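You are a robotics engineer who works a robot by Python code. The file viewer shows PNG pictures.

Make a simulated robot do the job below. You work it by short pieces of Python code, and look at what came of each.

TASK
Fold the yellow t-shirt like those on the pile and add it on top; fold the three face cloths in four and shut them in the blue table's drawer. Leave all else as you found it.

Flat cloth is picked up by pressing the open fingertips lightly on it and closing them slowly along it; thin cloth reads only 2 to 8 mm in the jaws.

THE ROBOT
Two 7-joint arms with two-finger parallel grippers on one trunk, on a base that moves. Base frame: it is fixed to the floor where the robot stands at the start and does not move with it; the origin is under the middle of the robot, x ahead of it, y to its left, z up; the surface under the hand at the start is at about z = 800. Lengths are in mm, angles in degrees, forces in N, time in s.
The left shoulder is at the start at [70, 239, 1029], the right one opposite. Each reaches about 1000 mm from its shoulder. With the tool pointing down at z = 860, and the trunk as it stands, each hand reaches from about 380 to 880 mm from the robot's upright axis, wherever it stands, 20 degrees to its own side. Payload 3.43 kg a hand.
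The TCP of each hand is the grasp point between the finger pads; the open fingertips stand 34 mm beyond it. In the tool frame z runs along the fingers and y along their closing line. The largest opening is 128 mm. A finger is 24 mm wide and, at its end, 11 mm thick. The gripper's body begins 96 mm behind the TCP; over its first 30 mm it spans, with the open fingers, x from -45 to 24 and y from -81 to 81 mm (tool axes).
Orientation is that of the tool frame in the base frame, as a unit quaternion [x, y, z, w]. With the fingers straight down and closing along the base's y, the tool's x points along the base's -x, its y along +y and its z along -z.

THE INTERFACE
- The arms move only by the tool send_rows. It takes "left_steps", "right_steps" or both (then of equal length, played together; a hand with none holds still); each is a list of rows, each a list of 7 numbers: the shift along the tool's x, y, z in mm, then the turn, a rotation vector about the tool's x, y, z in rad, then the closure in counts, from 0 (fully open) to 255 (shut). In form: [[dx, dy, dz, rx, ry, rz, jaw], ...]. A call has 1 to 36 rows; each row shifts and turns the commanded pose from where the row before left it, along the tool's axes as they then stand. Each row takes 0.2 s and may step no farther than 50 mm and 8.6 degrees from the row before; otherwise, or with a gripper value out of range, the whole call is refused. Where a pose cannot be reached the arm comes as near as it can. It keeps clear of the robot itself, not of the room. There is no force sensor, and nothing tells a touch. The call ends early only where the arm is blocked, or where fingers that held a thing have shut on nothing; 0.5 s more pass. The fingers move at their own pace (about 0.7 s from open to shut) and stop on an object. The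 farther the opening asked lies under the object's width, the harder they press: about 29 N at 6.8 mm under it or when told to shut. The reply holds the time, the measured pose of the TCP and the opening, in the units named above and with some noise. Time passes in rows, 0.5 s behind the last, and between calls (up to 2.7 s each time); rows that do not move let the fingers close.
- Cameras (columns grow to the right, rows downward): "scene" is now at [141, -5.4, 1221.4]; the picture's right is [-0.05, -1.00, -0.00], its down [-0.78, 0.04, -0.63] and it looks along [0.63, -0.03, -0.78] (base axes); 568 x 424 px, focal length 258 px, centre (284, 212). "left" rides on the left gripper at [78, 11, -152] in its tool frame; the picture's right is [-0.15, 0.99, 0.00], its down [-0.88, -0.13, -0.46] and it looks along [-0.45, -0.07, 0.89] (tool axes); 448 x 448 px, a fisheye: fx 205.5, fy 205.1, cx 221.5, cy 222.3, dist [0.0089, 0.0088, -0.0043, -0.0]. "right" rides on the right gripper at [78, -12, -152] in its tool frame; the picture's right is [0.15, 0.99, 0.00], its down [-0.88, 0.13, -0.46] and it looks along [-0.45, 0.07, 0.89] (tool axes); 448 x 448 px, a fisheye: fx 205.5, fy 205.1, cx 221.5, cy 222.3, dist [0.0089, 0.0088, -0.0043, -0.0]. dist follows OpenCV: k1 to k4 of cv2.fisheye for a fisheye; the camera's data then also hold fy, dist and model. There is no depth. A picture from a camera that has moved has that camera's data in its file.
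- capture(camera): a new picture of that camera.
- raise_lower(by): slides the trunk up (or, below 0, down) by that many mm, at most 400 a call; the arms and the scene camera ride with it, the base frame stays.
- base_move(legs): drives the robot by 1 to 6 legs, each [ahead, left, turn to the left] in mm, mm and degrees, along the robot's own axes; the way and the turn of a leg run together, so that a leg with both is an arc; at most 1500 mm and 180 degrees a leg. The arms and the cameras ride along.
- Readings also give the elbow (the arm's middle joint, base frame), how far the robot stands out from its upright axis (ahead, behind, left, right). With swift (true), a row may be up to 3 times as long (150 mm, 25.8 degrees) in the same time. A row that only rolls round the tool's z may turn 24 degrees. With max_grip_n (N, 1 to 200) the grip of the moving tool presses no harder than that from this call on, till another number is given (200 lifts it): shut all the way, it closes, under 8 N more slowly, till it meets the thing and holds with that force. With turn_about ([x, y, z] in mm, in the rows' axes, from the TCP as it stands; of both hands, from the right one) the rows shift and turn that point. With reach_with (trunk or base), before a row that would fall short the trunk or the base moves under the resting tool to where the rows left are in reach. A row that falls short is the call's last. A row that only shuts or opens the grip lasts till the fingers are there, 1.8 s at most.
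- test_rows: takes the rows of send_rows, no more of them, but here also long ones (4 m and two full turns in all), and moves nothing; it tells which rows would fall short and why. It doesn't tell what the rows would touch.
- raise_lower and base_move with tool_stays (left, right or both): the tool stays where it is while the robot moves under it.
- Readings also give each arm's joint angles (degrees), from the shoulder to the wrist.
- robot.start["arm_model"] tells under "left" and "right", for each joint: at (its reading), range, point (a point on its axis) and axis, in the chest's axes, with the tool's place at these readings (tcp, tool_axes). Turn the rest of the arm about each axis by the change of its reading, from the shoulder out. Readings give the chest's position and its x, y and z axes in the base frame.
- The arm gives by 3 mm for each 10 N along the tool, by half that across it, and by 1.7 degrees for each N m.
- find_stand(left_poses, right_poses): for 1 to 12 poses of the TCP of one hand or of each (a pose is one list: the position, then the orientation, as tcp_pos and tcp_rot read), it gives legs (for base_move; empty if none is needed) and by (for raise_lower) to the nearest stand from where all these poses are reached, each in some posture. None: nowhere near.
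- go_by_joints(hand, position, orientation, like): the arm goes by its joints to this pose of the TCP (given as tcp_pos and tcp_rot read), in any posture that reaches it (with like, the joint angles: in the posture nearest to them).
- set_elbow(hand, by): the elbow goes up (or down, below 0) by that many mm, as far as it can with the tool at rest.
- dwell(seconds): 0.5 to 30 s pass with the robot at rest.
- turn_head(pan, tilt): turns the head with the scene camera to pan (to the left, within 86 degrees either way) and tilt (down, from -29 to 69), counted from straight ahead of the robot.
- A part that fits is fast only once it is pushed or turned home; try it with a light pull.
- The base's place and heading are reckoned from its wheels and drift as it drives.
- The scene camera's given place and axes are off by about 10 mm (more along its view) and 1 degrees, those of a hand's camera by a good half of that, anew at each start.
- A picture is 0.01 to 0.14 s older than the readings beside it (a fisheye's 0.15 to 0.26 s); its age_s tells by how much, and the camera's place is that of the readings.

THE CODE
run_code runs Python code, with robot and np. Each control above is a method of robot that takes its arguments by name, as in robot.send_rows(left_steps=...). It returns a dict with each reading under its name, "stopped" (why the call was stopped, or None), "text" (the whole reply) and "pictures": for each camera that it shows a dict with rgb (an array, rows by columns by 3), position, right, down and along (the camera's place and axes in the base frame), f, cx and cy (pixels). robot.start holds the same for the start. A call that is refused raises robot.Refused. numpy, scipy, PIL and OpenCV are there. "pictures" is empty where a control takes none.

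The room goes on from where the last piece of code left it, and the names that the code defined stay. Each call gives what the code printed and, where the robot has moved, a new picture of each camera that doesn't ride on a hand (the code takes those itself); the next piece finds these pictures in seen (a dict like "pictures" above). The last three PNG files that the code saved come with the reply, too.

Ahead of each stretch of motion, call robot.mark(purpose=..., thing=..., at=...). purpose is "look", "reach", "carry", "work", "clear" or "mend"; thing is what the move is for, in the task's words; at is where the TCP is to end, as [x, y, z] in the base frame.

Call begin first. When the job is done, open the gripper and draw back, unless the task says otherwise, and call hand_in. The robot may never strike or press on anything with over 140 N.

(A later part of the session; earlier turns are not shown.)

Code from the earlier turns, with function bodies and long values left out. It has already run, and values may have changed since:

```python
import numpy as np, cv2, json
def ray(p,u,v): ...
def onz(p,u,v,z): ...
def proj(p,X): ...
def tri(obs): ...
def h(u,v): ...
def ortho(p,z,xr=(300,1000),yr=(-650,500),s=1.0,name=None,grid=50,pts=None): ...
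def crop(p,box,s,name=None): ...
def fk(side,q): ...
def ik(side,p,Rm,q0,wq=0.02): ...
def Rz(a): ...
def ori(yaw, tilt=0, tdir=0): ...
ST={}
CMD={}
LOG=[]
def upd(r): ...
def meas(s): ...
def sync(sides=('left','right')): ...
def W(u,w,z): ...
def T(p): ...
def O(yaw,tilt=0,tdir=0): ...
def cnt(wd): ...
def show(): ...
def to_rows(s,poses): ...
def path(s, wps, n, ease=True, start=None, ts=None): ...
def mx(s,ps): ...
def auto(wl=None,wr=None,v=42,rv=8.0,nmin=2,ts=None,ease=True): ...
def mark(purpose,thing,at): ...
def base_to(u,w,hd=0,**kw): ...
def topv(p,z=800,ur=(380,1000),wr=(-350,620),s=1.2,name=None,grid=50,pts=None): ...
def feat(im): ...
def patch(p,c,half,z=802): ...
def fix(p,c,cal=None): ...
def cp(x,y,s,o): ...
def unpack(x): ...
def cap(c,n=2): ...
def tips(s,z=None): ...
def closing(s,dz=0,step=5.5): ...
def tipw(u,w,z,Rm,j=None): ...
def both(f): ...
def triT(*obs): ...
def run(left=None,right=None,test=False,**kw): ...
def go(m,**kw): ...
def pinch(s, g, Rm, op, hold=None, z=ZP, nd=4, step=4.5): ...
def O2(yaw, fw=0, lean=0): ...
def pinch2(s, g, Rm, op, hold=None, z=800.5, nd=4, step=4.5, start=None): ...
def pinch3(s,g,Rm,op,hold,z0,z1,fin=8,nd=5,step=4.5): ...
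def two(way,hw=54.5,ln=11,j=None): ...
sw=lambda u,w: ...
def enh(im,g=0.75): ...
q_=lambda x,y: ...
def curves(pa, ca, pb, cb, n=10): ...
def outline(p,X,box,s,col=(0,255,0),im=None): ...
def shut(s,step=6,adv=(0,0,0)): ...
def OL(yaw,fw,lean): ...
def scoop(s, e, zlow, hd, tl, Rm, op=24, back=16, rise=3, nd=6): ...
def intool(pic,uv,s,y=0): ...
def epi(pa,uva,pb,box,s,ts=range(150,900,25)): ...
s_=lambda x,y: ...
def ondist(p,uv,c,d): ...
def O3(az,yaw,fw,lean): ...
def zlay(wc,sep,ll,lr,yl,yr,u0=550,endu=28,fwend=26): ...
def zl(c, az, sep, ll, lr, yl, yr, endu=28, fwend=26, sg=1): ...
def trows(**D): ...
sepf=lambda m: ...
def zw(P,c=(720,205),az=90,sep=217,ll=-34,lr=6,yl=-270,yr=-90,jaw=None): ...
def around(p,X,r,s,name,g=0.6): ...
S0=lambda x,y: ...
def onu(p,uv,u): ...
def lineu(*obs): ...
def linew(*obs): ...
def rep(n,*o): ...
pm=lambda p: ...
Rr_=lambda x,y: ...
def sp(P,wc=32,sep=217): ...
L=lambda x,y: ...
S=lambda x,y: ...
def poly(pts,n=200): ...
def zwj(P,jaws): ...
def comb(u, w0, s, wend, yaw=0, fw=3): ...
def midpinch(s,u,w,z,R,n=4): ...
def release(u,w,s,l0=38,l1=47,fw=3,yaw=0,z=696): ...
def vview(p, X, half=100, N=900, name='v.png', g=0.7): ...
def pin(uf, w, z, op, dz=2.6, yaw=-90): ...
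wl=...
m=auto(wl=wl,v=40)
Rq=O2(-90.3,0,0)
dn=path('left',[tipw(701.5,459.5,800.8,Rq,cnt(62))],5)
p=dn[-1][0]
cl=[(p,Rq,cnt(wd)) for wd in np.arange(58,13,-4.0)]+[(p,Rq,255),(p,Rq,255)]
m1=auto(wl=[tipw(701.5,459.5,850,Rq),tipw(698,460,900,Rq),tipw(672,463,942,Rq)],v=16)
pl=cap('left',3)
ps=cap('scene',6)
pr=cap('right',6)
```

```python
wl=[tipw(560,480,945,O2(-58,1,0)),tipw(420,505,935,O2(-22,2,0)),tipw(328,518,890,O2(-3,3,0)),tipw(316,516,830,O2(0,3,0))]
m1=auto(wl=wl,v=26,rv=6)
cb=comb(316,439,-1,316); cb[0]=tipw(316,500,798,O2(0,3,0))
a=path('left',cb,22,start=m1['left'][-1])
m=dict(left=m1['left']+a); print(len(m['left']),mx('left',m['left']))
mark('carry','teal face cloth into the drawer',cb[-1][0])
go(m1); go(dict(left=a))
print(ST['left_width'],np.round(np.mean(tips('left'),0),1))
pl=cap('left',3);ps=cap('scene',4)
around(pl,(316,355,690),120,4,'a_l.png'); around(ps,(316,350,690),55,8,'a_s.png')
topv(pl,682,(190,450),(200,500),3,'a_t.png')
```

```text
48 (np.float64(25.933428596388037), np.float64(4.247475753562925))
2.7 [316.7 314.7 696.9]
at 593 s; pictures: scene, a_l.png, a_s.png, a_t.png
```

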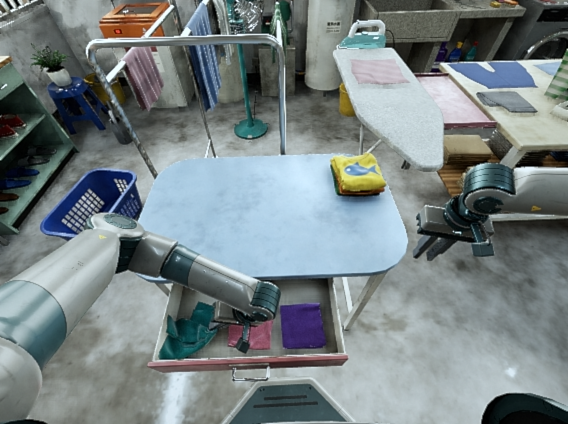

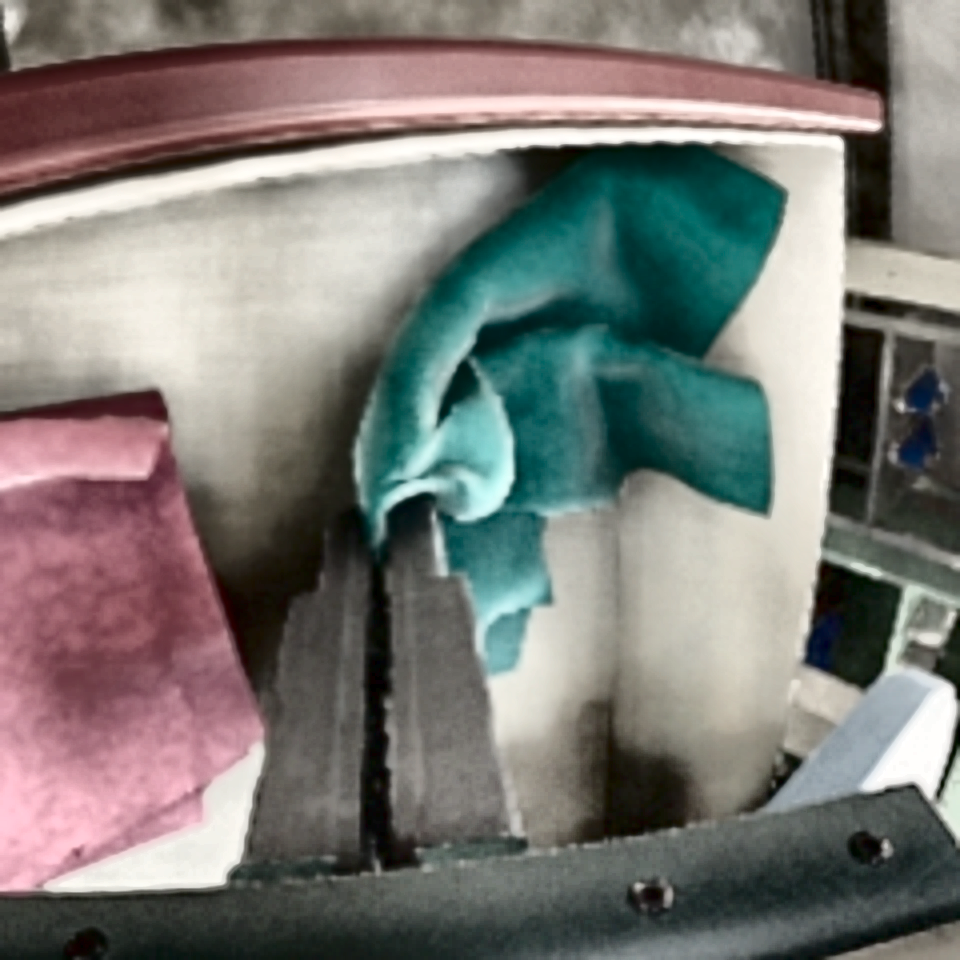

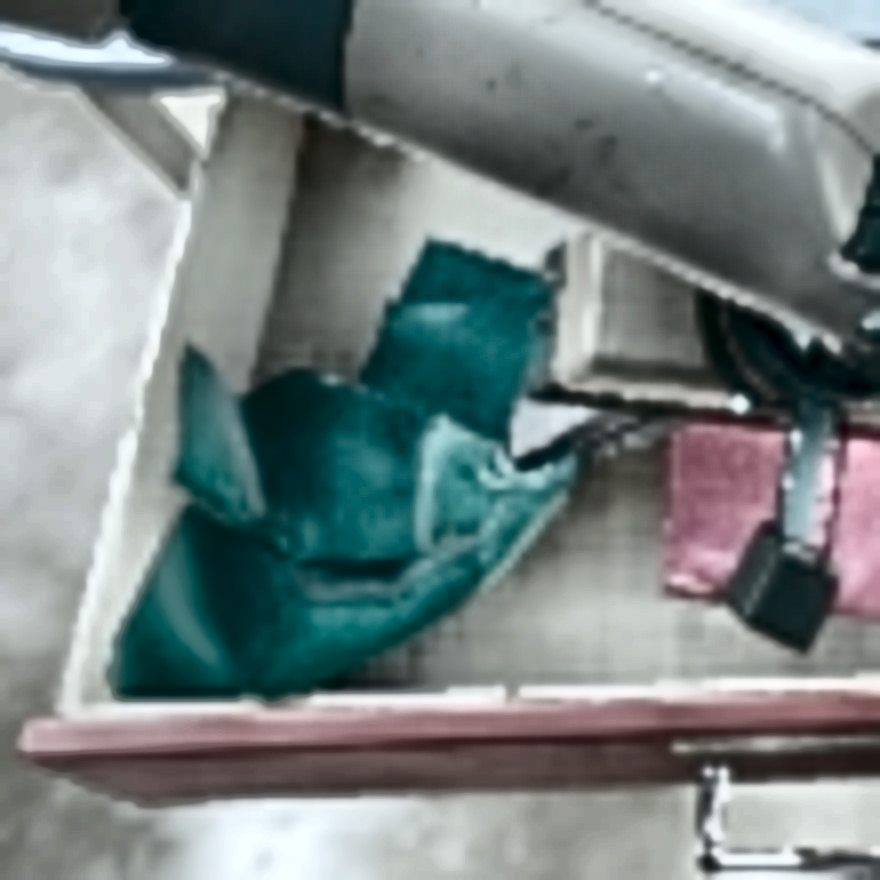

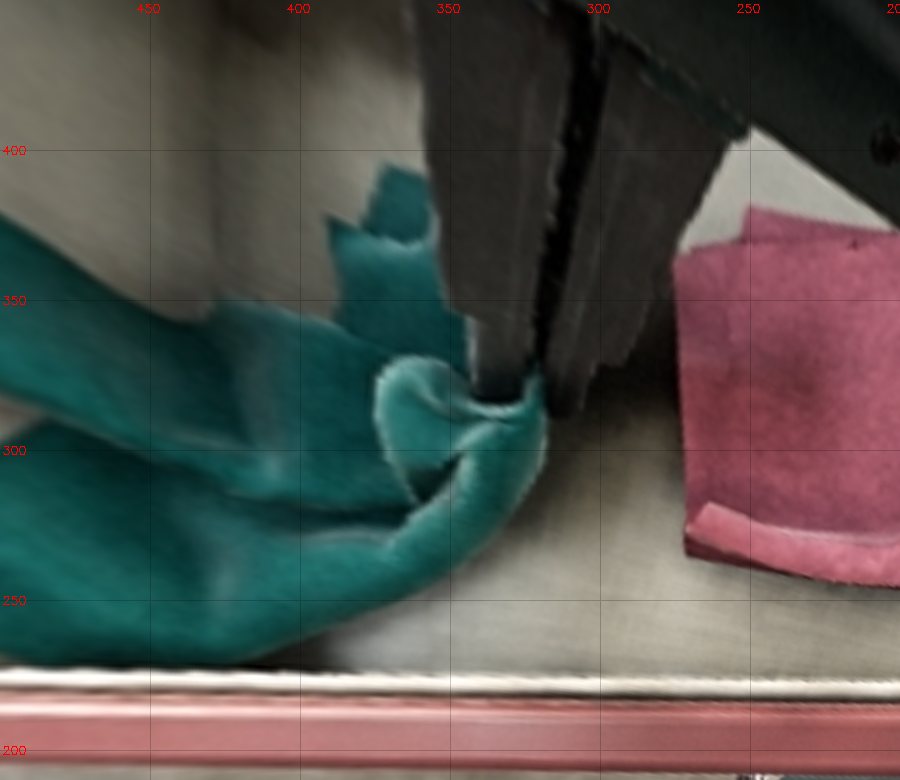

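```python
for t in LOG[-5:]: print(t[:420].replace('\n',' | ')); print()
```

```text
clock: 570.1 | left_tcp_pos: [825.5, 161.8, 884.1] | left_tcp_rot: [0.831, 0.557, 0.001, -0.003] | left_width: 62.6 | left_joint angles: [84.9, 31.6, -112.8, 56.3, 100.7, -66.5, -66.9] | left_elbow: [580.0, 361.0, 1252.0] | right_tcp_pos: [278.7, -392.3, 935.7] | right_tcp_rot: [0.317, 0.948, -0.002, 0.042] | right_width: 22.2 | right_joint angles: [95.0, 69.5, -119.4, 128.4, -109.3, 67.3, -102.3] | right_elbow: [-7.0, -555.0, 1298.0] | l

clock: 576.7 | left_tcp_pos: [822.9, 162.4, 836.1] | left_tcp_rot: [0.832, 0.555, 0.001, -0.002] | left_width: 9.1 | left_joint angles: [80.2, 29.6, -112.5, 51.7, 100.4, -63.3, -69.2] | left_elbow: [577.0, 348.0, 1221.0] | right_tcp_pos: [278.6, -392.5, 935.7] | right_tcp_rot: [0.317, 0.948, -0.002, 0.042] | right_width: 22.2 | right_joint angles: [94.9, 69.5, -119.4, 128.3, -109.3, 67.3, -102.4] | right_elbow: [-6.0, -555.0, 1298.0] | le

clock: 579.7 | left_tcp_pos: [796.8, 176.5, 975.6] | left_tcp_rot: [0.831, 0.556, 0.001, -0.002] | left_width: 7.5 | left_joint angles: [94.8, 39.0, -113.7, 72.3, 100.0, -71.6, -59.5] | left_elbow: [574.0, 415.0, 1315.0] | right_tcp_pos: [278.9, -392.4, 935.7] | right_tcp_rot: [0.317, 0.948, -0.002, 0.042] | right_width: 22.2 | right_joint angles: [94.9, 69.5, -119.5, 128.2, -109.4, 67.2, -102.4] | right_elbow: [-6.0, -555.0, 1298.0] | le

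clock: 587.0 | left_tcp_pos: [484.3, 359.7, 864.1] | left_tcp_rot: [0.192, 0.981, -0.007, 0.026] | left_width: 2.7 | left_joint angles: [82.9, 77.5, -122.3, 133.0, 56.5, -62.0, 64.5] | left_elbow: [418.0, 657.0, 1265.0] | right_tcp_pos: [279.0, -391.9, 935.9] | right_tcp_rot: [0.317, 0.948, -0.003, 0.041] | right_width: 22.2 | right_joint angles: [95.0, 69.4, -119.4, 128.1, -109.1, 67.3, -102.5] | right_elbow: [-6.0, -555.0, 1297.0] | lef

clock: 592.6 | left_tcp_pos: [402.4, 154.4, 723.7] | left_tcp_rot: [0.173, 0.93, 0.313, 0.086] | left_width: 2.7 | left_joint angles: [59.1, 15.5, -121.3, 105.9, 55.6, -102.8, 108.8] | left_elbow: [514.0, 268.0, 1068.0] | right_tcp_pos: [278.7, -392.9, 935.5] | right_tcp_rot: [0.317, 0.948, -0.002, 0.042] | right_width: 22.2 | right_joint angles: [94.9, 69.3, -119.4, 128.2, -109.3, 67.2, -102.3] | right_elbow: [-5.0, -555.0, 1298.0] | lef

at 593 s; pictures: none, as the robot has not moved
```

```python
wl=[tipw(318,335,760,O2(0,0,24)),tipw(322,345,860,O2(-8,-12,8)),tipw(345,330,965,O2(-30,-20,0)),tipw(420,270,1050,O2(-60,-14,-4)),tipw(540,170,1075,O2(-90,0,-8))]
wr=[tipw(470,-200,950,O2(-55,6,25),cnt(30)),tipw(535,-70,975,O2(-90,0,58),cnt(32))]
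m=auto(wl=wl,wr=wr,v=30,rv=6); print(len(m['left']),trows(**m))
mark('mend','lift the opened teal face cloth out to refold it',wl[-1][0])
go(m); upd(robot.dwell(seconds=3)); print(ST['left_width'])
pl=cap('left',3);pr=cap('right',3);ps=cap('scene',4)
o_l=around(pl,(540,170,930),90,5,'a_l.png'); o_s=around(ps,(540,170,950),60,8,'a_s.png'); o_r=around(pr,(540,170,950),110,4.2,'a_r.png')
```

```text
24 OK
2.6
at 602 s; pictures: scene, a_l.png, a_s.png, a_r.png
```

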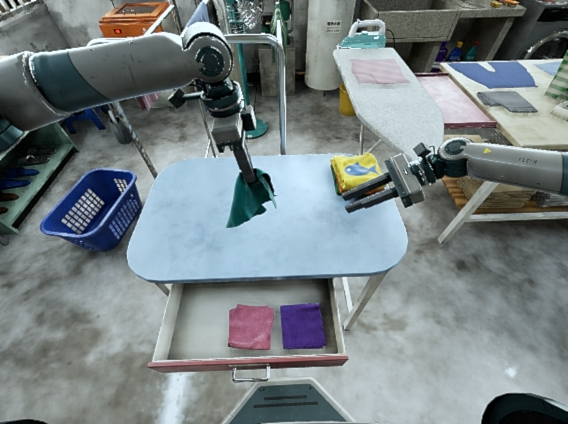

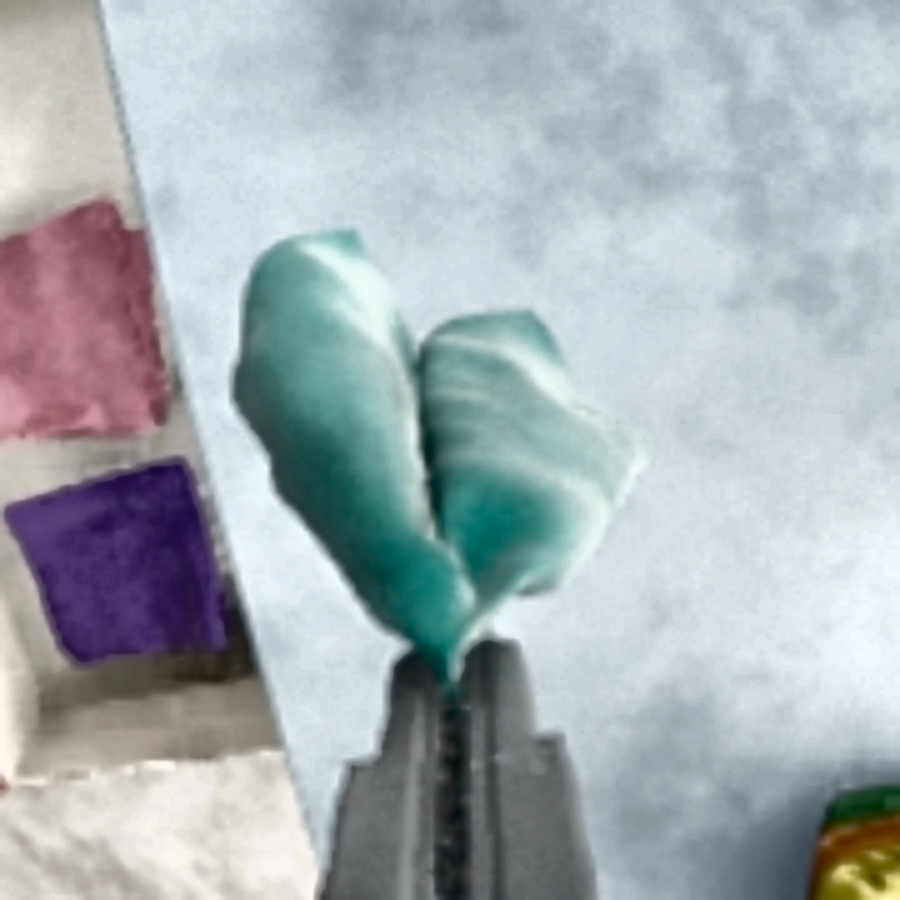

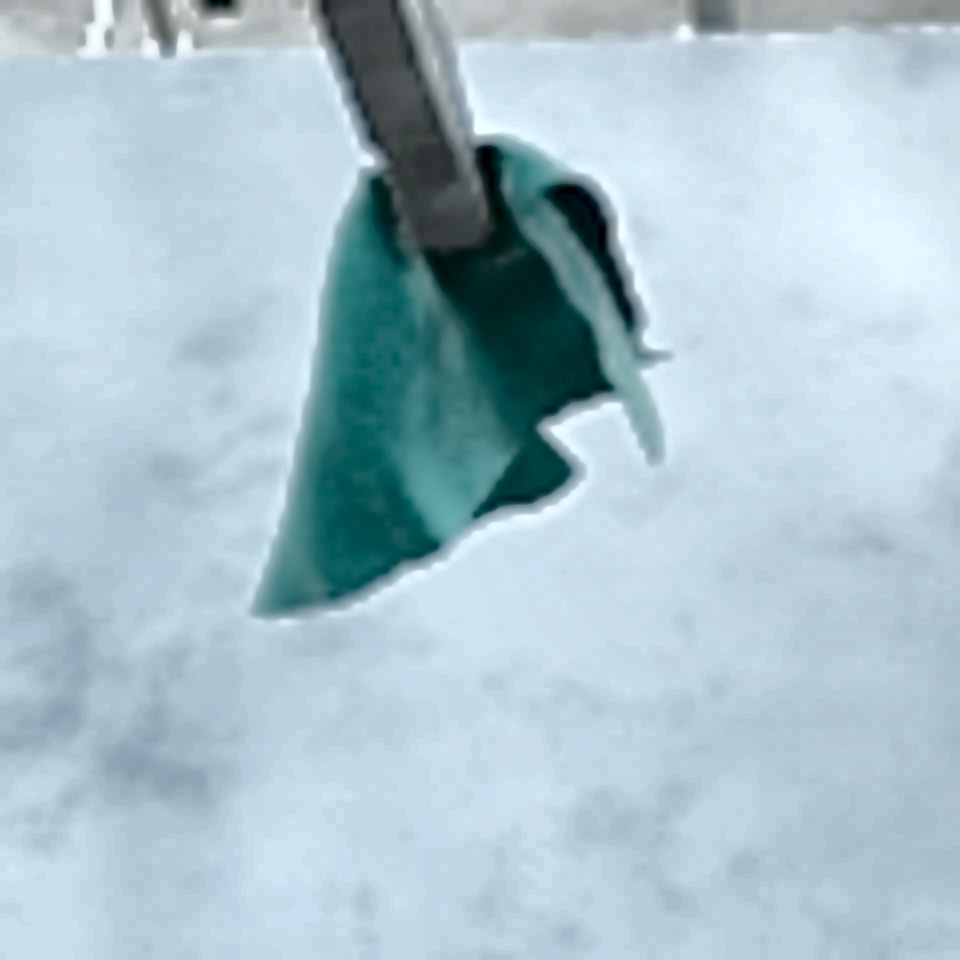

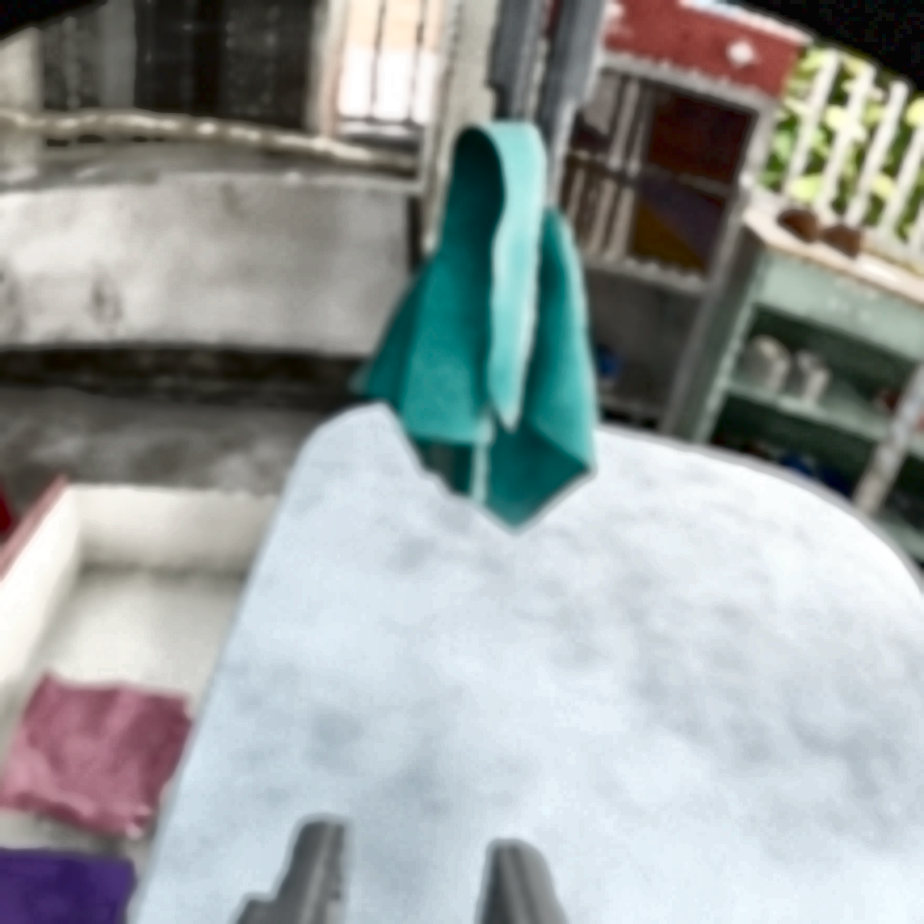

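```python
for a in[(657,463),(672,355),(252,612),(583,470),(540,428)]:
    for b in[(508,432),(490,440),(478,500),(515,530),(352,390),(597,470),(410,437)]:
        X,e=triT((ps,cp(*a,8,o_s)),(pr,cp(*b,4.2,o_r)))
        if e[0]<5: print(a,b,X,e,round(np.linalg.norm(X-[540,170,1075])),((np.array(proj(pl,W(*X)))-o_l+.5)*5).round())
pr=cap('right',8); ps=cap('scene',8)
vview(pr,(540,130,980),110,name='a_r.png'); vview(ps,(540,130,980),110,name='a_s.png')
```

```text
(657, 463) (478, 500) [542. 114. 961.] [3.6, 3.6] 127 [492. 646.]
(657, 463) (352, 390) [ 496.  111. 1007.] [2.9, 2.9] 100 [343. 756.]
(657, 463) (410, 437) [515. 113. 988.] [0.2, 0.2] 107 [408. 706.]
(672, 355) (508, 432) [550. 106. 999.] [0.7, 0.7] 100 [527. 729.]
(672, 355) (490, 440) [546. 105. 998.] [4.2, 4.2] 101 [514. 732.]
(252, 612) (478, 500) [552. 268. 873.] [4.2, 4.2] 225 [445. 141.]
(252, 612) (410, 437) [513. 254. 919.] [0.9, 0.9] 179 [327. 210.]
(583, 470) (478, 500) [546. 139. 950.] [0.5, 0.5] 129 [492. 561.]
(583, 470) (515, 530) [562. 141. 934.] [3.3, 3.3] 146 [536. 528.]
(583, 470) (410, 437) [517. 136. 979.] [3.1, 3.1] 104 [401. 625.]
(540, 428) (508, 432) [550. 153. 974.] [4.7, 4.7] 103 [502. 551.]
(540, 428) (490, 440) [546. 152. 972.] [0.7, 0.7] 105 [488. 553.]
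at 602 s; pictures: a_r.png, a_s.png
```

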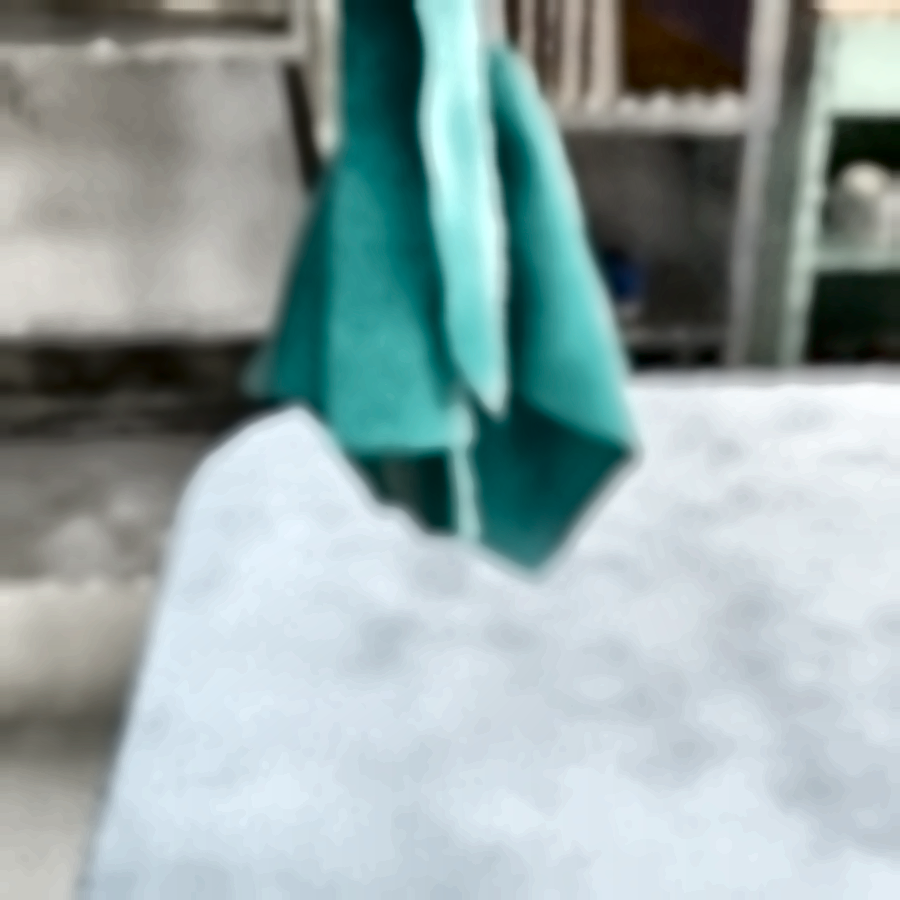

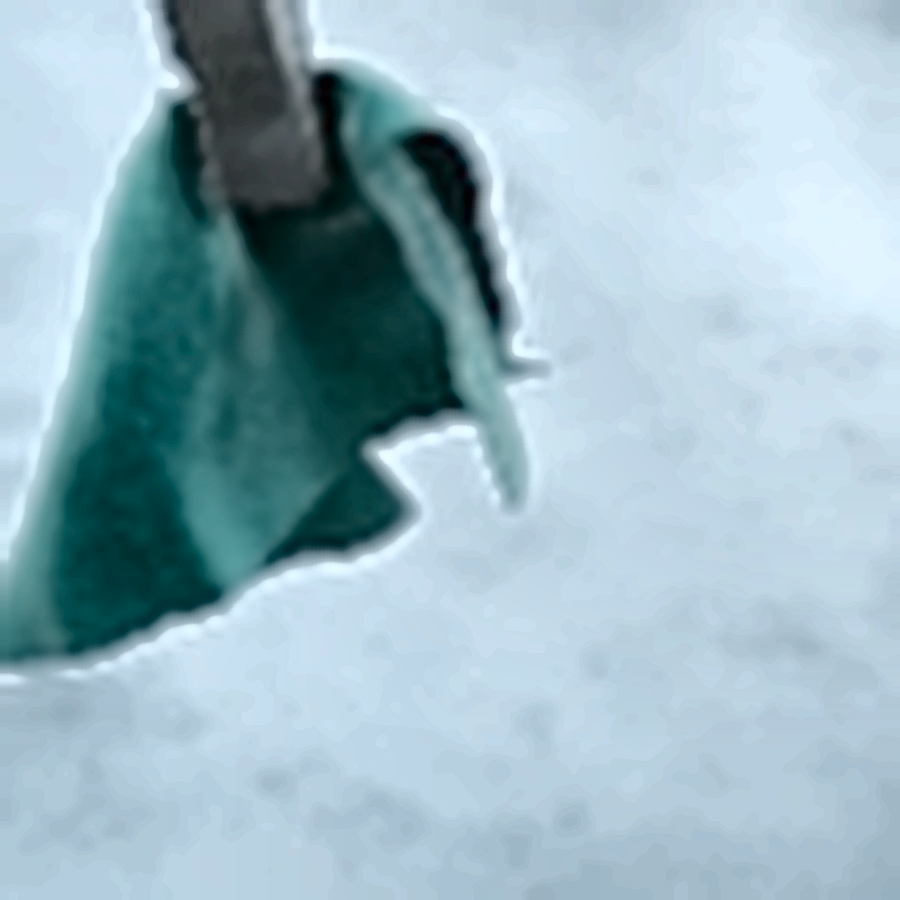

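```python
PW=[(-5,1082,-8),(-8,1050,-12),(5,1022,-14),(50,978,-16),(112,925,-16),(140,900,-12)]
PB=[(114,902,3),(74,880,12),(43,845,21),(21,815,25),(-14,843,27)]
def tlay(az,c,ll,lr,sep=224):
    mid=zw([(0,1090,-4)],c=(530,110),az=az/2,sep=sep,ll=ll,lr=lr,yl=-90,yr=-90)
    st=zw([(0,1100,0)],c=(540,60),az=0,sep=sep,ll=ll,lr=lr,yl=-90,yr=-90)
    Z=zw(PW+PB,c=c,az=az,sep=sep,ll=ll,lr=lr,yl=-90,yr=-90)
    D={}
    for s,k in(('left','wl'),('right','wr')):
        a=path(s,st[k],3,ease=False); b=path(s,mid[k]+Z[k][:1],8,ease=False,start=a[-1]); cc=path(s,Z[k][1:],22,ease=False,start=b[-1]); D[s]=a+b+cc
    return trows(**D)[:170]
for az,c,ll,lr in[(90,(520,70),-14,4),(90,(520,100),-14,0),(75,(505,70),-14,4),(-90,(520,200),-8,8),(-90,(520,230),-10,8),(-75,(505,200),-10,8)]:
    print(az,c,ll,lr,tlay(az,c,ll,lr))
```

```text
90 (520, 70) -14 4 OK
90 (520, 100) -14 0 OK
75 (505, 70) -14 4 OK
-90 (520, 200) -8 8 OK
-90 (520, 230) -10 8 OK
-75 (505, 200) -10 8 OK
at 602 s; pictures: scene
```

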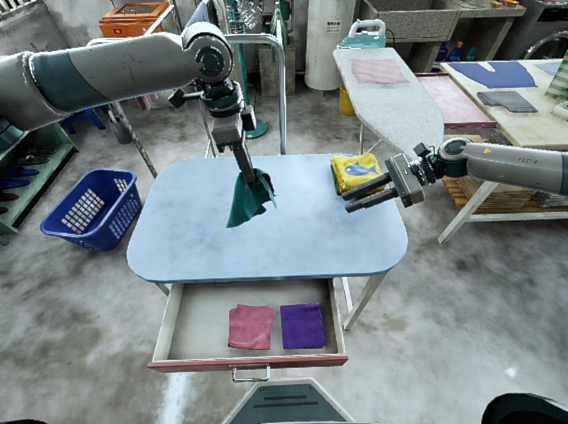

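```python
Rg=O3(-45,-90,0,72); zt=T(Rg[:,2]); lat=np.array([zt[1],-zt[0],0]); lat/=np.linalg.norm(lat)
Cn=np.array([515,113,988.]); G=Cn+[0,0,6]+16*zt
m=auto(wr=[tipw(490,10,1000,O3(-25,-90,0,66),cnt(28)),tipw(*(G-52*zt),Rg,cnt(24))],v=26,rv=6); print(len(m['right']))
mark('mend','teal face cloth, first corner',tipw(*G,Rg)[0])
go(m); upd(robot.dwell(seconds=1))
pl=cap('left',3);pr=cap('right',3);ps=cap('scene',6)
o_s=around(ps,(525,125,1000),30,15,'a_s.png'); o_r=around(pr,(525,125,1000),90,5,'a_r.png'); o_l=around(pl,(525,125,990),70,6.5,'a_l.png')
```

```text
11
at 606 s; pictures: scene, a_s.png, a_r.png, a_l.png
```

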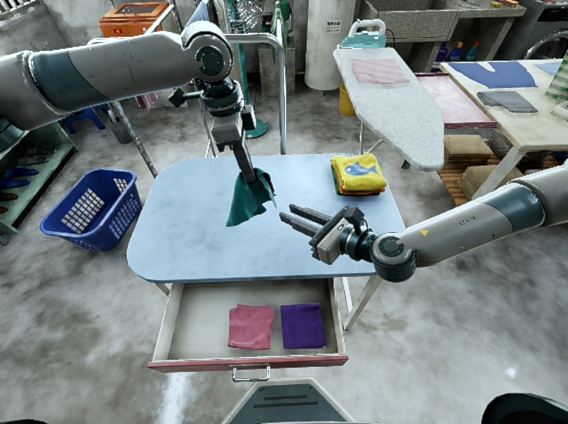

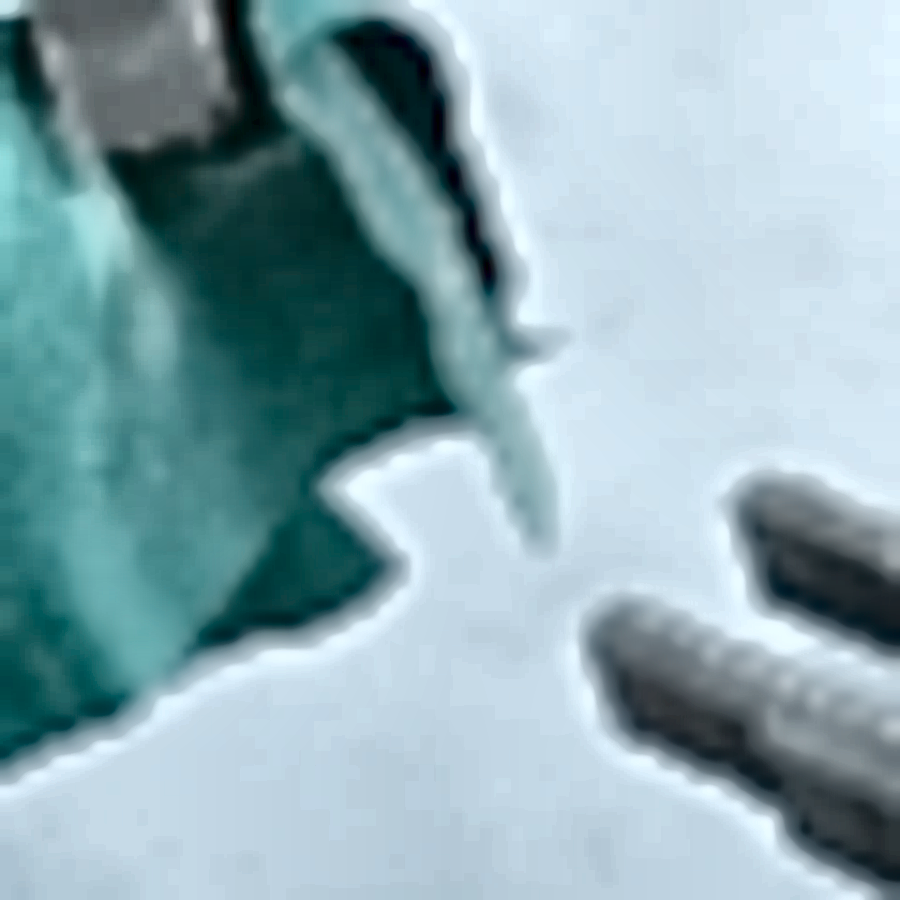

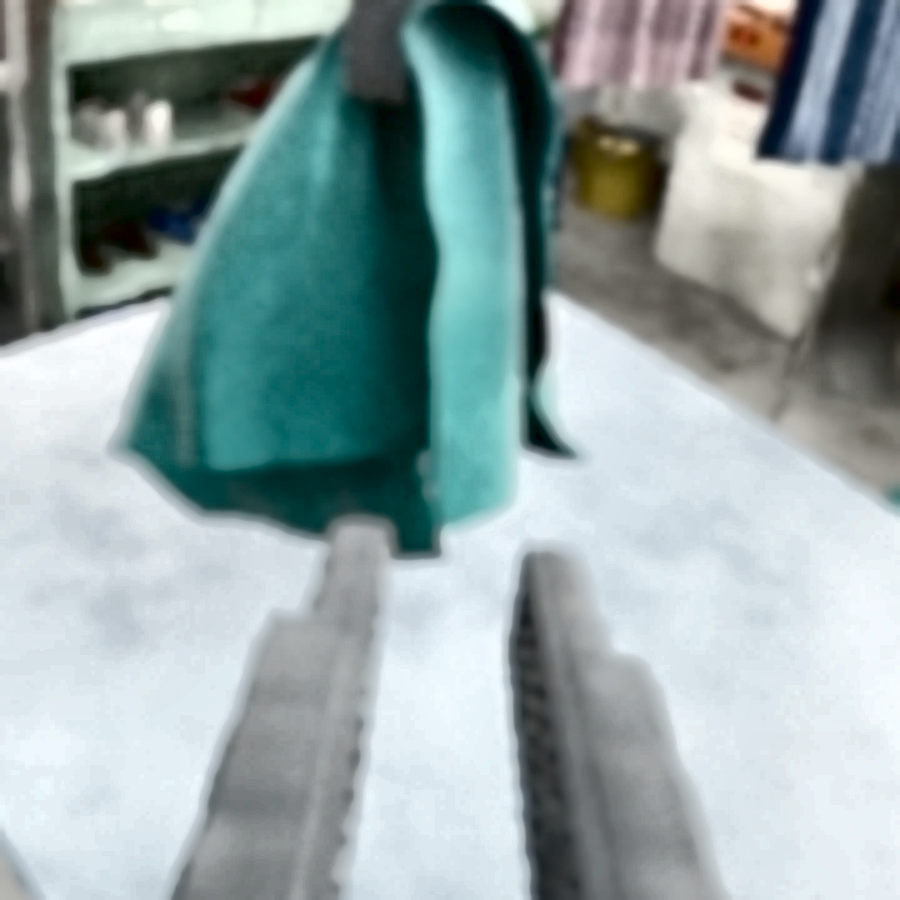

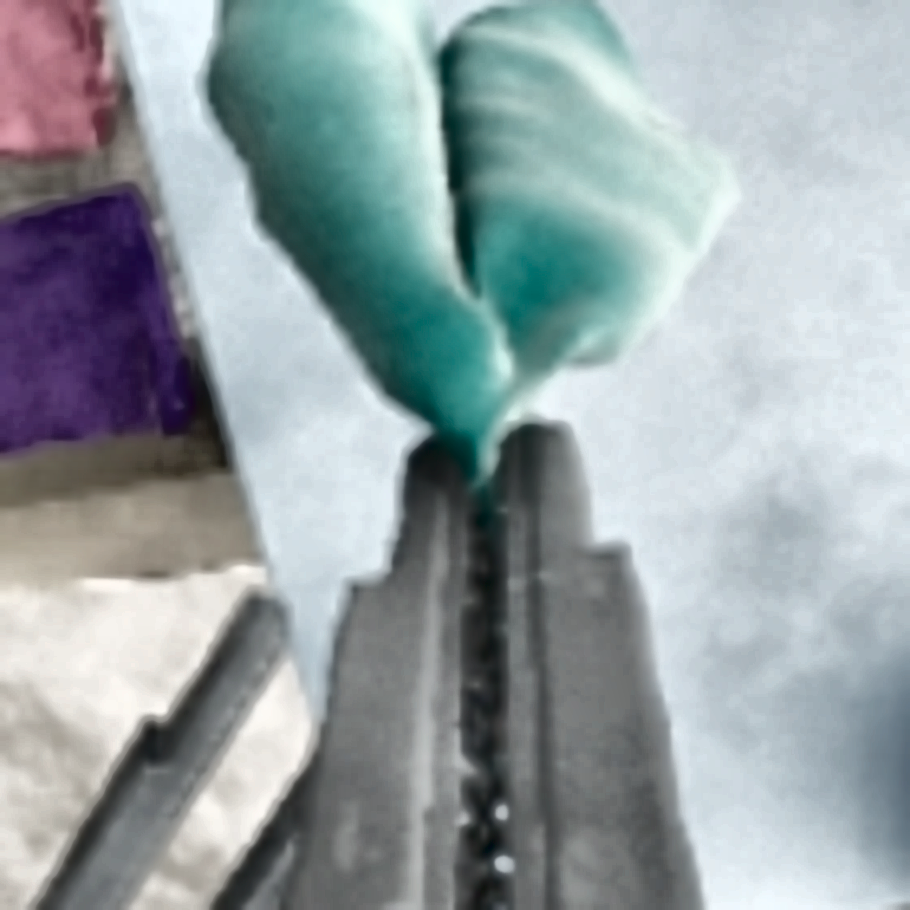

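```python
C1,e=triT((pr,cp(442,527,5,o_r)),(ps,cp(543,553,15,o_s))); print(C1,e)
for a in[(478,425),(500,410),(525,400),(545,460)]: print(a,triT((pr,cp(515,503,5,o_r)),(ps,cp(*a,15,o_s))))
print('far corner',triT((pr,cp(583,458,5,o_r)),(ps,cp(568,340,15,o_s))))
print('edge up',[triT((pr,cp(433,y,5,o_r)),(ps,cp(432,330,15,o_s))) for y in(260,320,380)])
print(np.mean(tips('right'),0))
```

```text
[512. 113. 992.] [0.6, 0.6]
(478, 425) (array([552., 124., 976.]), [1.3, 1.3])
(500, 410) (array([549., 120., 982.]), [3.0, 3.0])
(525, 400) (array([544., 116., 987.]), [4.1, 4.1])
(545, 460) (array([534., 112., 990.]), [0.8, 0.8])
far corner (array([ 551.,  107., 1000.]), [0.1, 0.1])
edge up [(array([ 512.,  128., 1049.]), [1.8, 1.8]), (array([ 519.,  130., 1036.]), [2.1, 2.1]), (array([ 527.,  131., 1021.]), [6.3, 6.3])]
[ 490.62653462   87.80029795 1005.46612963]
at 606 s; pictures: none, as the robot has not moved
```

```python
Rg=O3(-74,-90,0,72); zt=T(Rg[:,2]); lat=np.array([zt[1],-zt[0],0]); lat/=np.linalg.norm(lat)
Cn=np.array([512,113,992.]); G=Cn+[0,0,6]+17*zt+0.5*lat; print(G,G-36*zt)
m=auto(wr=[tipw(*(G-36*zt),Rg,cnt(24)),tipw(*(G-2*zt),Rg,cnt(24))],v=16,rv=6); print(len(m['right']),trows(**m))
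go(m)
pr=cap('right',3);ps=cap('scene',6)
o_s=around(ps,(525,125,1000),30,15,'a_s.png'); o_r=around(pr,(520,115,995),70,6.5,'a_r.png')
```

```text
[527.67946007 116.97586311 992.7467111 ] [ 494.76774888  107.53858179 1003.87132289]
12 OK
at 609 s; pictures: scene, a_s.png, a_r.png
```

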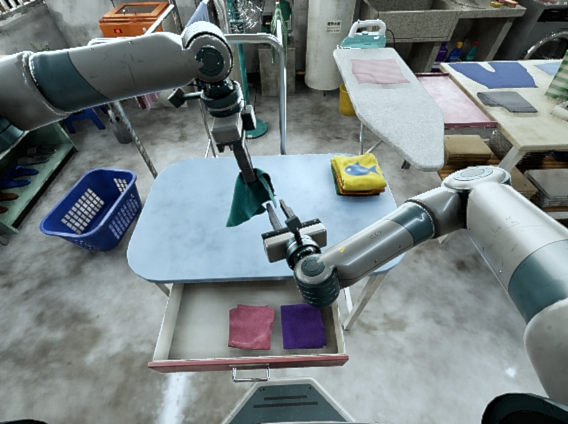

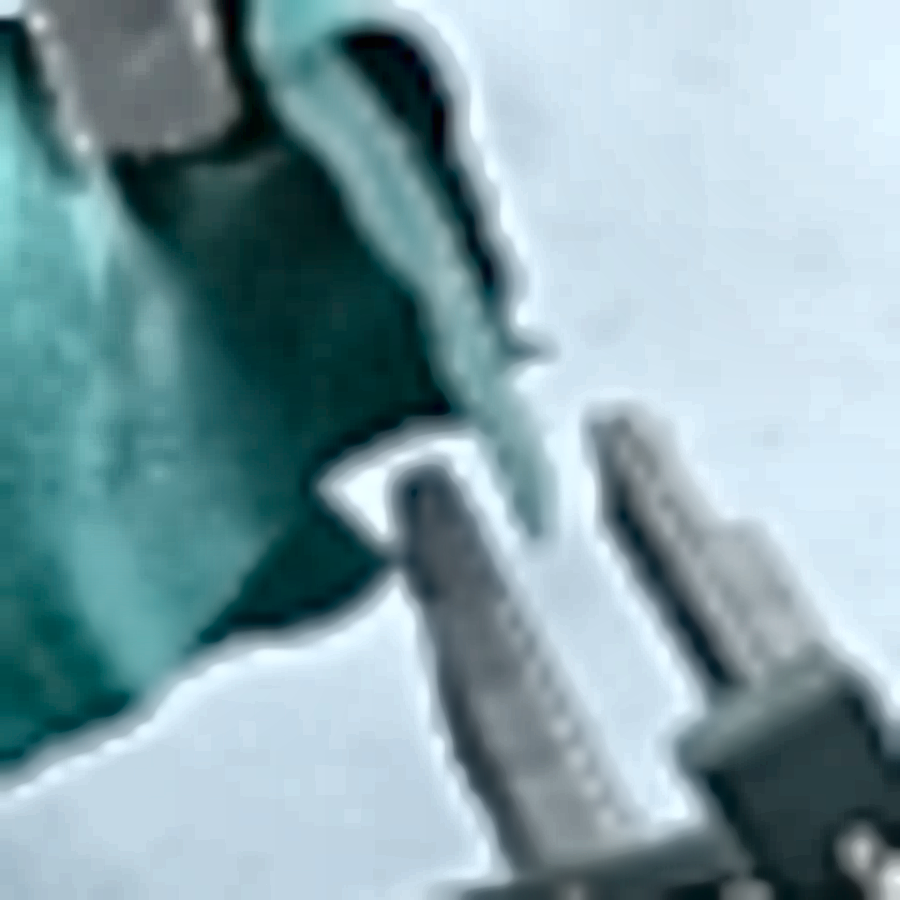

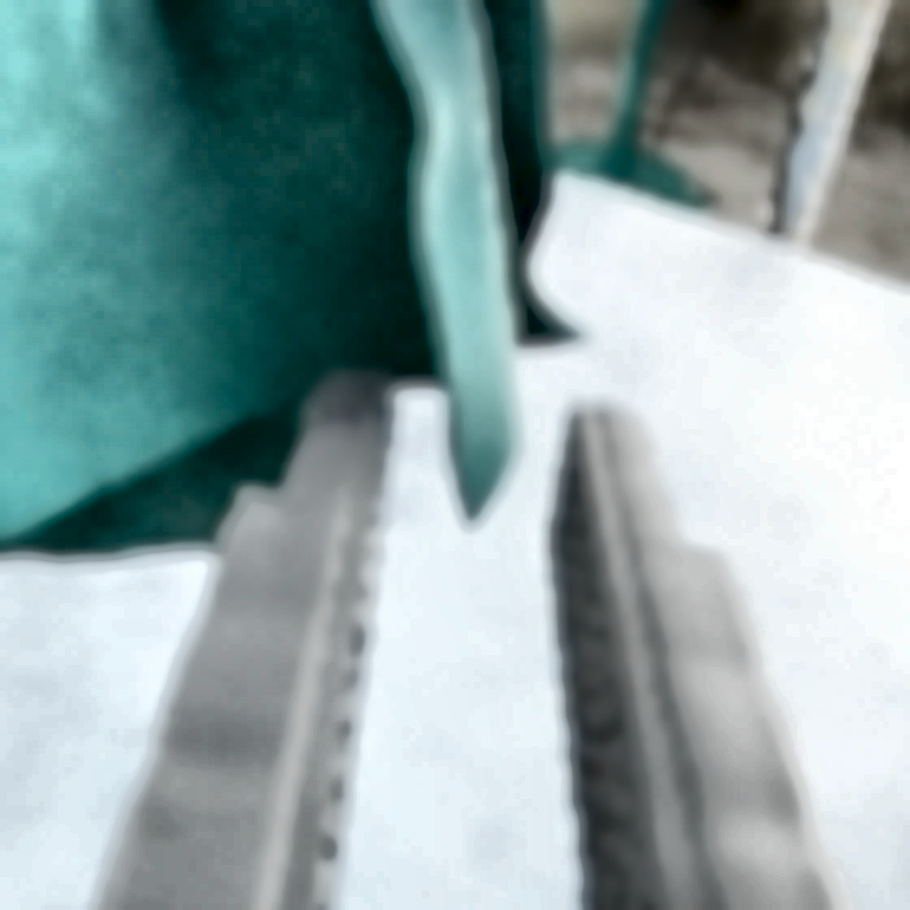

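```python
X,e=triT((pr,cp(472,527,6.5,o_r)),(ps,cp(540,545,15,o_s))); tp=np.mean(tips('right'),0); print(X,e,'depth',(tp-X)@zt,'lat',(tp-X)@lat,'up',(tp-X)@T(Rg[:,0]))
adv=np.clip(17-(tp-X)@zt,0,6)*zt
go(dict(right=shut('right',step=6,adv=adv)+[(CMD['right'][0]+W(*adv),Rg,255)]))
print(ST['right_width'],ST['left_width'])
m1=auto(wl=[tipw(542,182,1125,O2(-90,0,-22))],wr=[tipw(530,85,1100,O3(-35,-90,0,42))],v=22,rv=6)
wl=[tipw(542,188,1132,O2(-90,0,-24),cnt(30)),tipw(544,235,1150,O2(-90,0,-32),cnt(32)),tipw(545,300,1090,O2(-90,0,-46),cnt(32)),tipw(545,305,985,O2(-90,0,-60),cnt(32))]
m2=dict(left=path('left',wl,20,start=m1['left'][-1]),right=path('right',[tipw(530,85,1104,O3(-33,-90,0,41)),tipw(540,100,1122,O2(-90,0,10))],20,start=m1['right'][-1]))
m=dict(left=m1['left']+m2['left'],right=m1['right']+m2['right']); print(len(m1['left']),mx('left',m['left']),mx('right',m['right']),trows(**m),sepf(m))
```

```text
[527. 114. 976.] [0.5, 0.5] depth -6.42881239681836 lat -0.8780957643394046 up 16.401524671462013
1.9 2.6
11 (np.float64(18.320568037946458), np.float64(2.3263847172391574)) (np.float64(15.461174218405947), np.float64(5.742228887996926)) right hand would fall short: row 29 (row 29: joint 7 at its end (1 is at the shoulder); short by 3.0 mm and 2.0 degrees; another posture of the arm reaches the last pose; with reach_with the robot looks for a place from which the  [ 98.  96.  94.  92.  91.  91.  92.  95.  98. 100. 101. 103. 109. 123.
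 138. 152. 164. 175. 186. 197. 206. 212. 215. 218. 222. 225. 230. 236.
 241. 245. 247.]
at 611 s; pictures: scene
```

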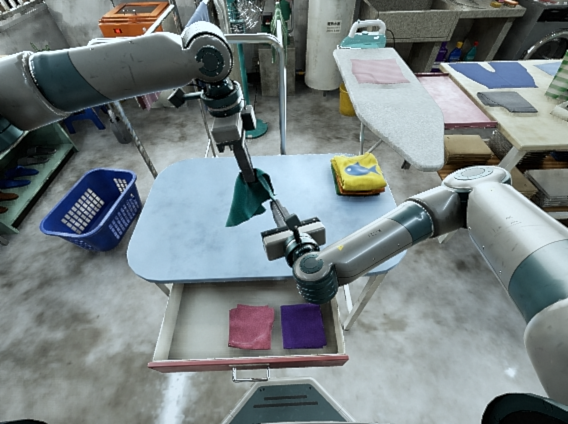

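```python
print(ST['right_joint angles'],T(ST['right_elbow']),ST["right joints allow a turn about the tool's z of"])
am=robot.start['arm_model']['right']; print({k:(v if k!='joints' else None) for k,v in am.items()} if isinstance(am,dict) else am)
pr=cap('right',3); around(pr,(525,115,995),70,6.5,'a_r.png')
```

```text
[68.0, 23.1, -111.4, 132.2, -16.6, -96.7, -80.7] [ 396.45487742 -265.84305552 1136.        ] [270.0, -130.0]
{'at': [80.4, 46.65, -59.1, 92.21, -96.42, 113.63, -137.52], 'range': [[-66.0, 170.0], [-23.0, 147.0], [-147.0, 147.0], [2.0, 144.0], [-164.0, 164.0], [-115.0, 115.0], [-172.0, 172.0]], 'point': [[65.3, -162.7, 0.8], [65.3, -238.8, 0.8], [152.4, -332.3, -13.5], [378.3, -531.1, -33.5], [473.7, -487.7, 7.5], [627.6, -346.5, 101.2], [628.2, -346.4, 46.2]], 'axis': [[0.0, -1.0, 0.0006], [-0.1622, -0.0006, -0.9868], [0.6774, -0.7272, -0.1109], [-0.2293, -0.352, 0.9075], [0.6723, 0.6169, 0.4092], [-0.6738, 0.7389, -0.0069], [0.0115, 0.0011, -0.9999]], 'slides': [False, False, False, False, False, False, False], 'tcp': [630.3, -346.2, -134.8], 'tool_axes': [[-0.9999, 0.002, -0.0115], [0.002, 1.0, 0.0012], [0.0115, 0.0011, -0.9999]]}
at 611 s; pictures: a_r.png
```

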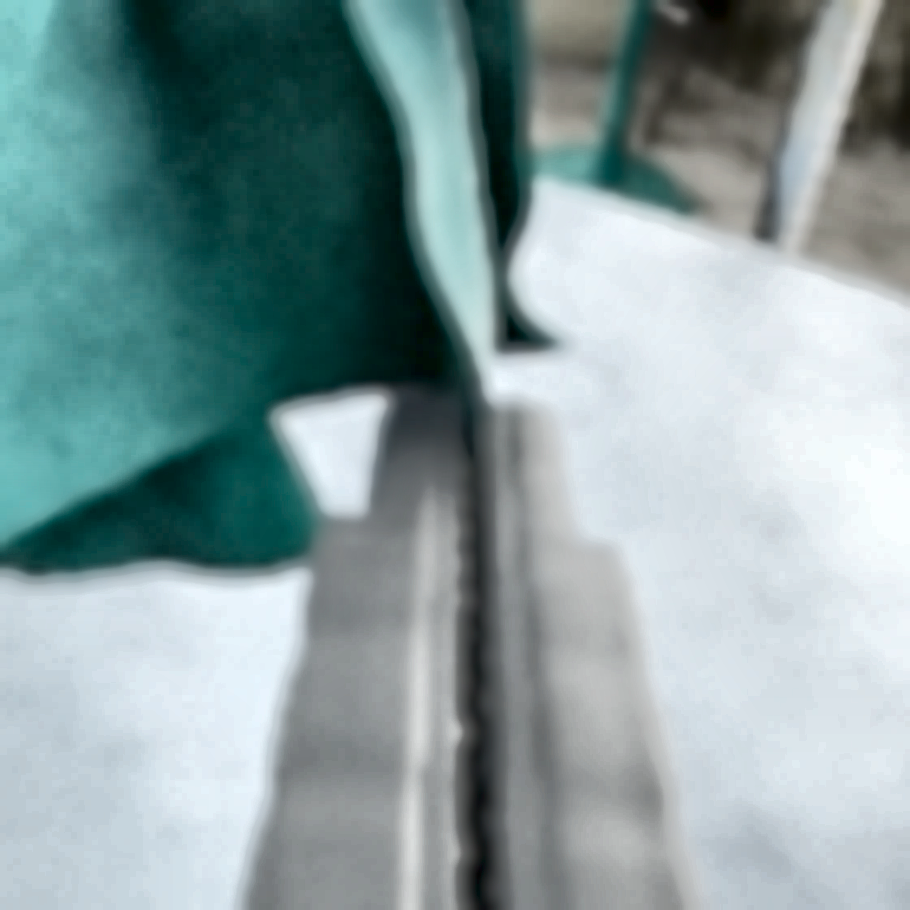

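```python
def hand_over(w1,w2,n2=22):
    m1=auto(wl=[tipw(542,182,1125,O2(-90,0,-22))],wr=w1,v=24,rv=6)
    m2=dict(left=path('left',wl,n2,start=m1['left'][-1]),right=path('right',w2,n2,start=m1['right'][-1]))
    return m1,m2,dict(left=m1['left']+m2['left'],right=m1['right']+m2['right'])
for nm,w1,w2 in[('a',[tipw(530,100,1020,O3(-40,-90,0,72)),tipw(532,85,1100,O3(-5,-90,0,66))],[tipw(533,85,1104,O3(-2,-90,0,60)),tipw(540,100,1122,O2(-90,0,10))]),
                ('b',[tipw(530,100,1040,O3(-40,-90,0,74)),tipw(532,85,1100,O3(-10,-90,0,74))],[tipw(533,85,1104,O3(0,-90,0,66)),tipw(540,100,1122,O2(-90,0,10))]),
                ('c',[tipw(532,85,1100,O3(-10,-90,0,60))],[tipw(533,85,1104,O3(-5,-90,0,55)),tipw(540,100,1122,O2(-90,0,10))])]:
    m1,m2,m=hand_over(w1,w2); print(nm,len(m1['left']),mx('right',m['right']),trows(**m))
```

```text
a 15 (np.float64(15.900808299944842), np.float64(5.556805460651601)) OK
b 14 (np.float64(12.685504498955053), np.float64(5.567139717880671)) OK
c 14 (np.float64(11.248253297882393), np.float64(5.648886539079585)) OK
at 611 s; pictures: scene
```

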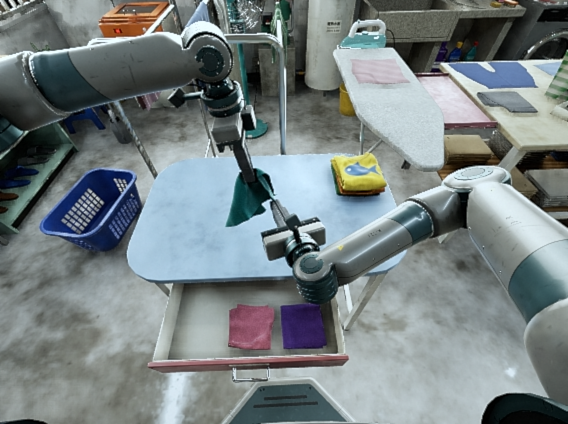

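```python
m1,m2,m=hand_over([tipw(530,100,1040,O3(-40,-90,0,74)),tipw(532,85,1100,O3(-10,-90,0,74))],[tipw(533,85,1104,O3(0,-90,0,66)),tipw(540,100,1122,O2(-90,0,10))])
print(sepf(m1))
mark('mend','hang the teal face cloth by its corner',m['right'][-1][0])
go(m); print(ST['right_joint angles'],ST['left_joint angles'],ST['right_width'])
upd(robot.dwell(seconds=5))
pl=cap('left',3);pr=cap('right',3);ps=cap('scene',4)
o_l=around(pl,(540,100,960),130,3.6,'a_l.png'); o_s=around(ps,(540,100,960),65,7,'a_s.png'); o_r=around(pr,(540,100,930),80,6,'a_r.png')
```

```text
[ 99.  99.  99.  99.  99.  99.  99.  98.  98.  98.  99. 100. 100. 101.]
[124.8, 16.2, -125.4, 100.1, -53.5, 55.1, -26.5] [55.3, 56.8, -65.9, 93.7, 128.4, -58.9, -75.9] 1.9
at 625 s; pictures: scene, a_l.png, a_s.png, a_r.png
```

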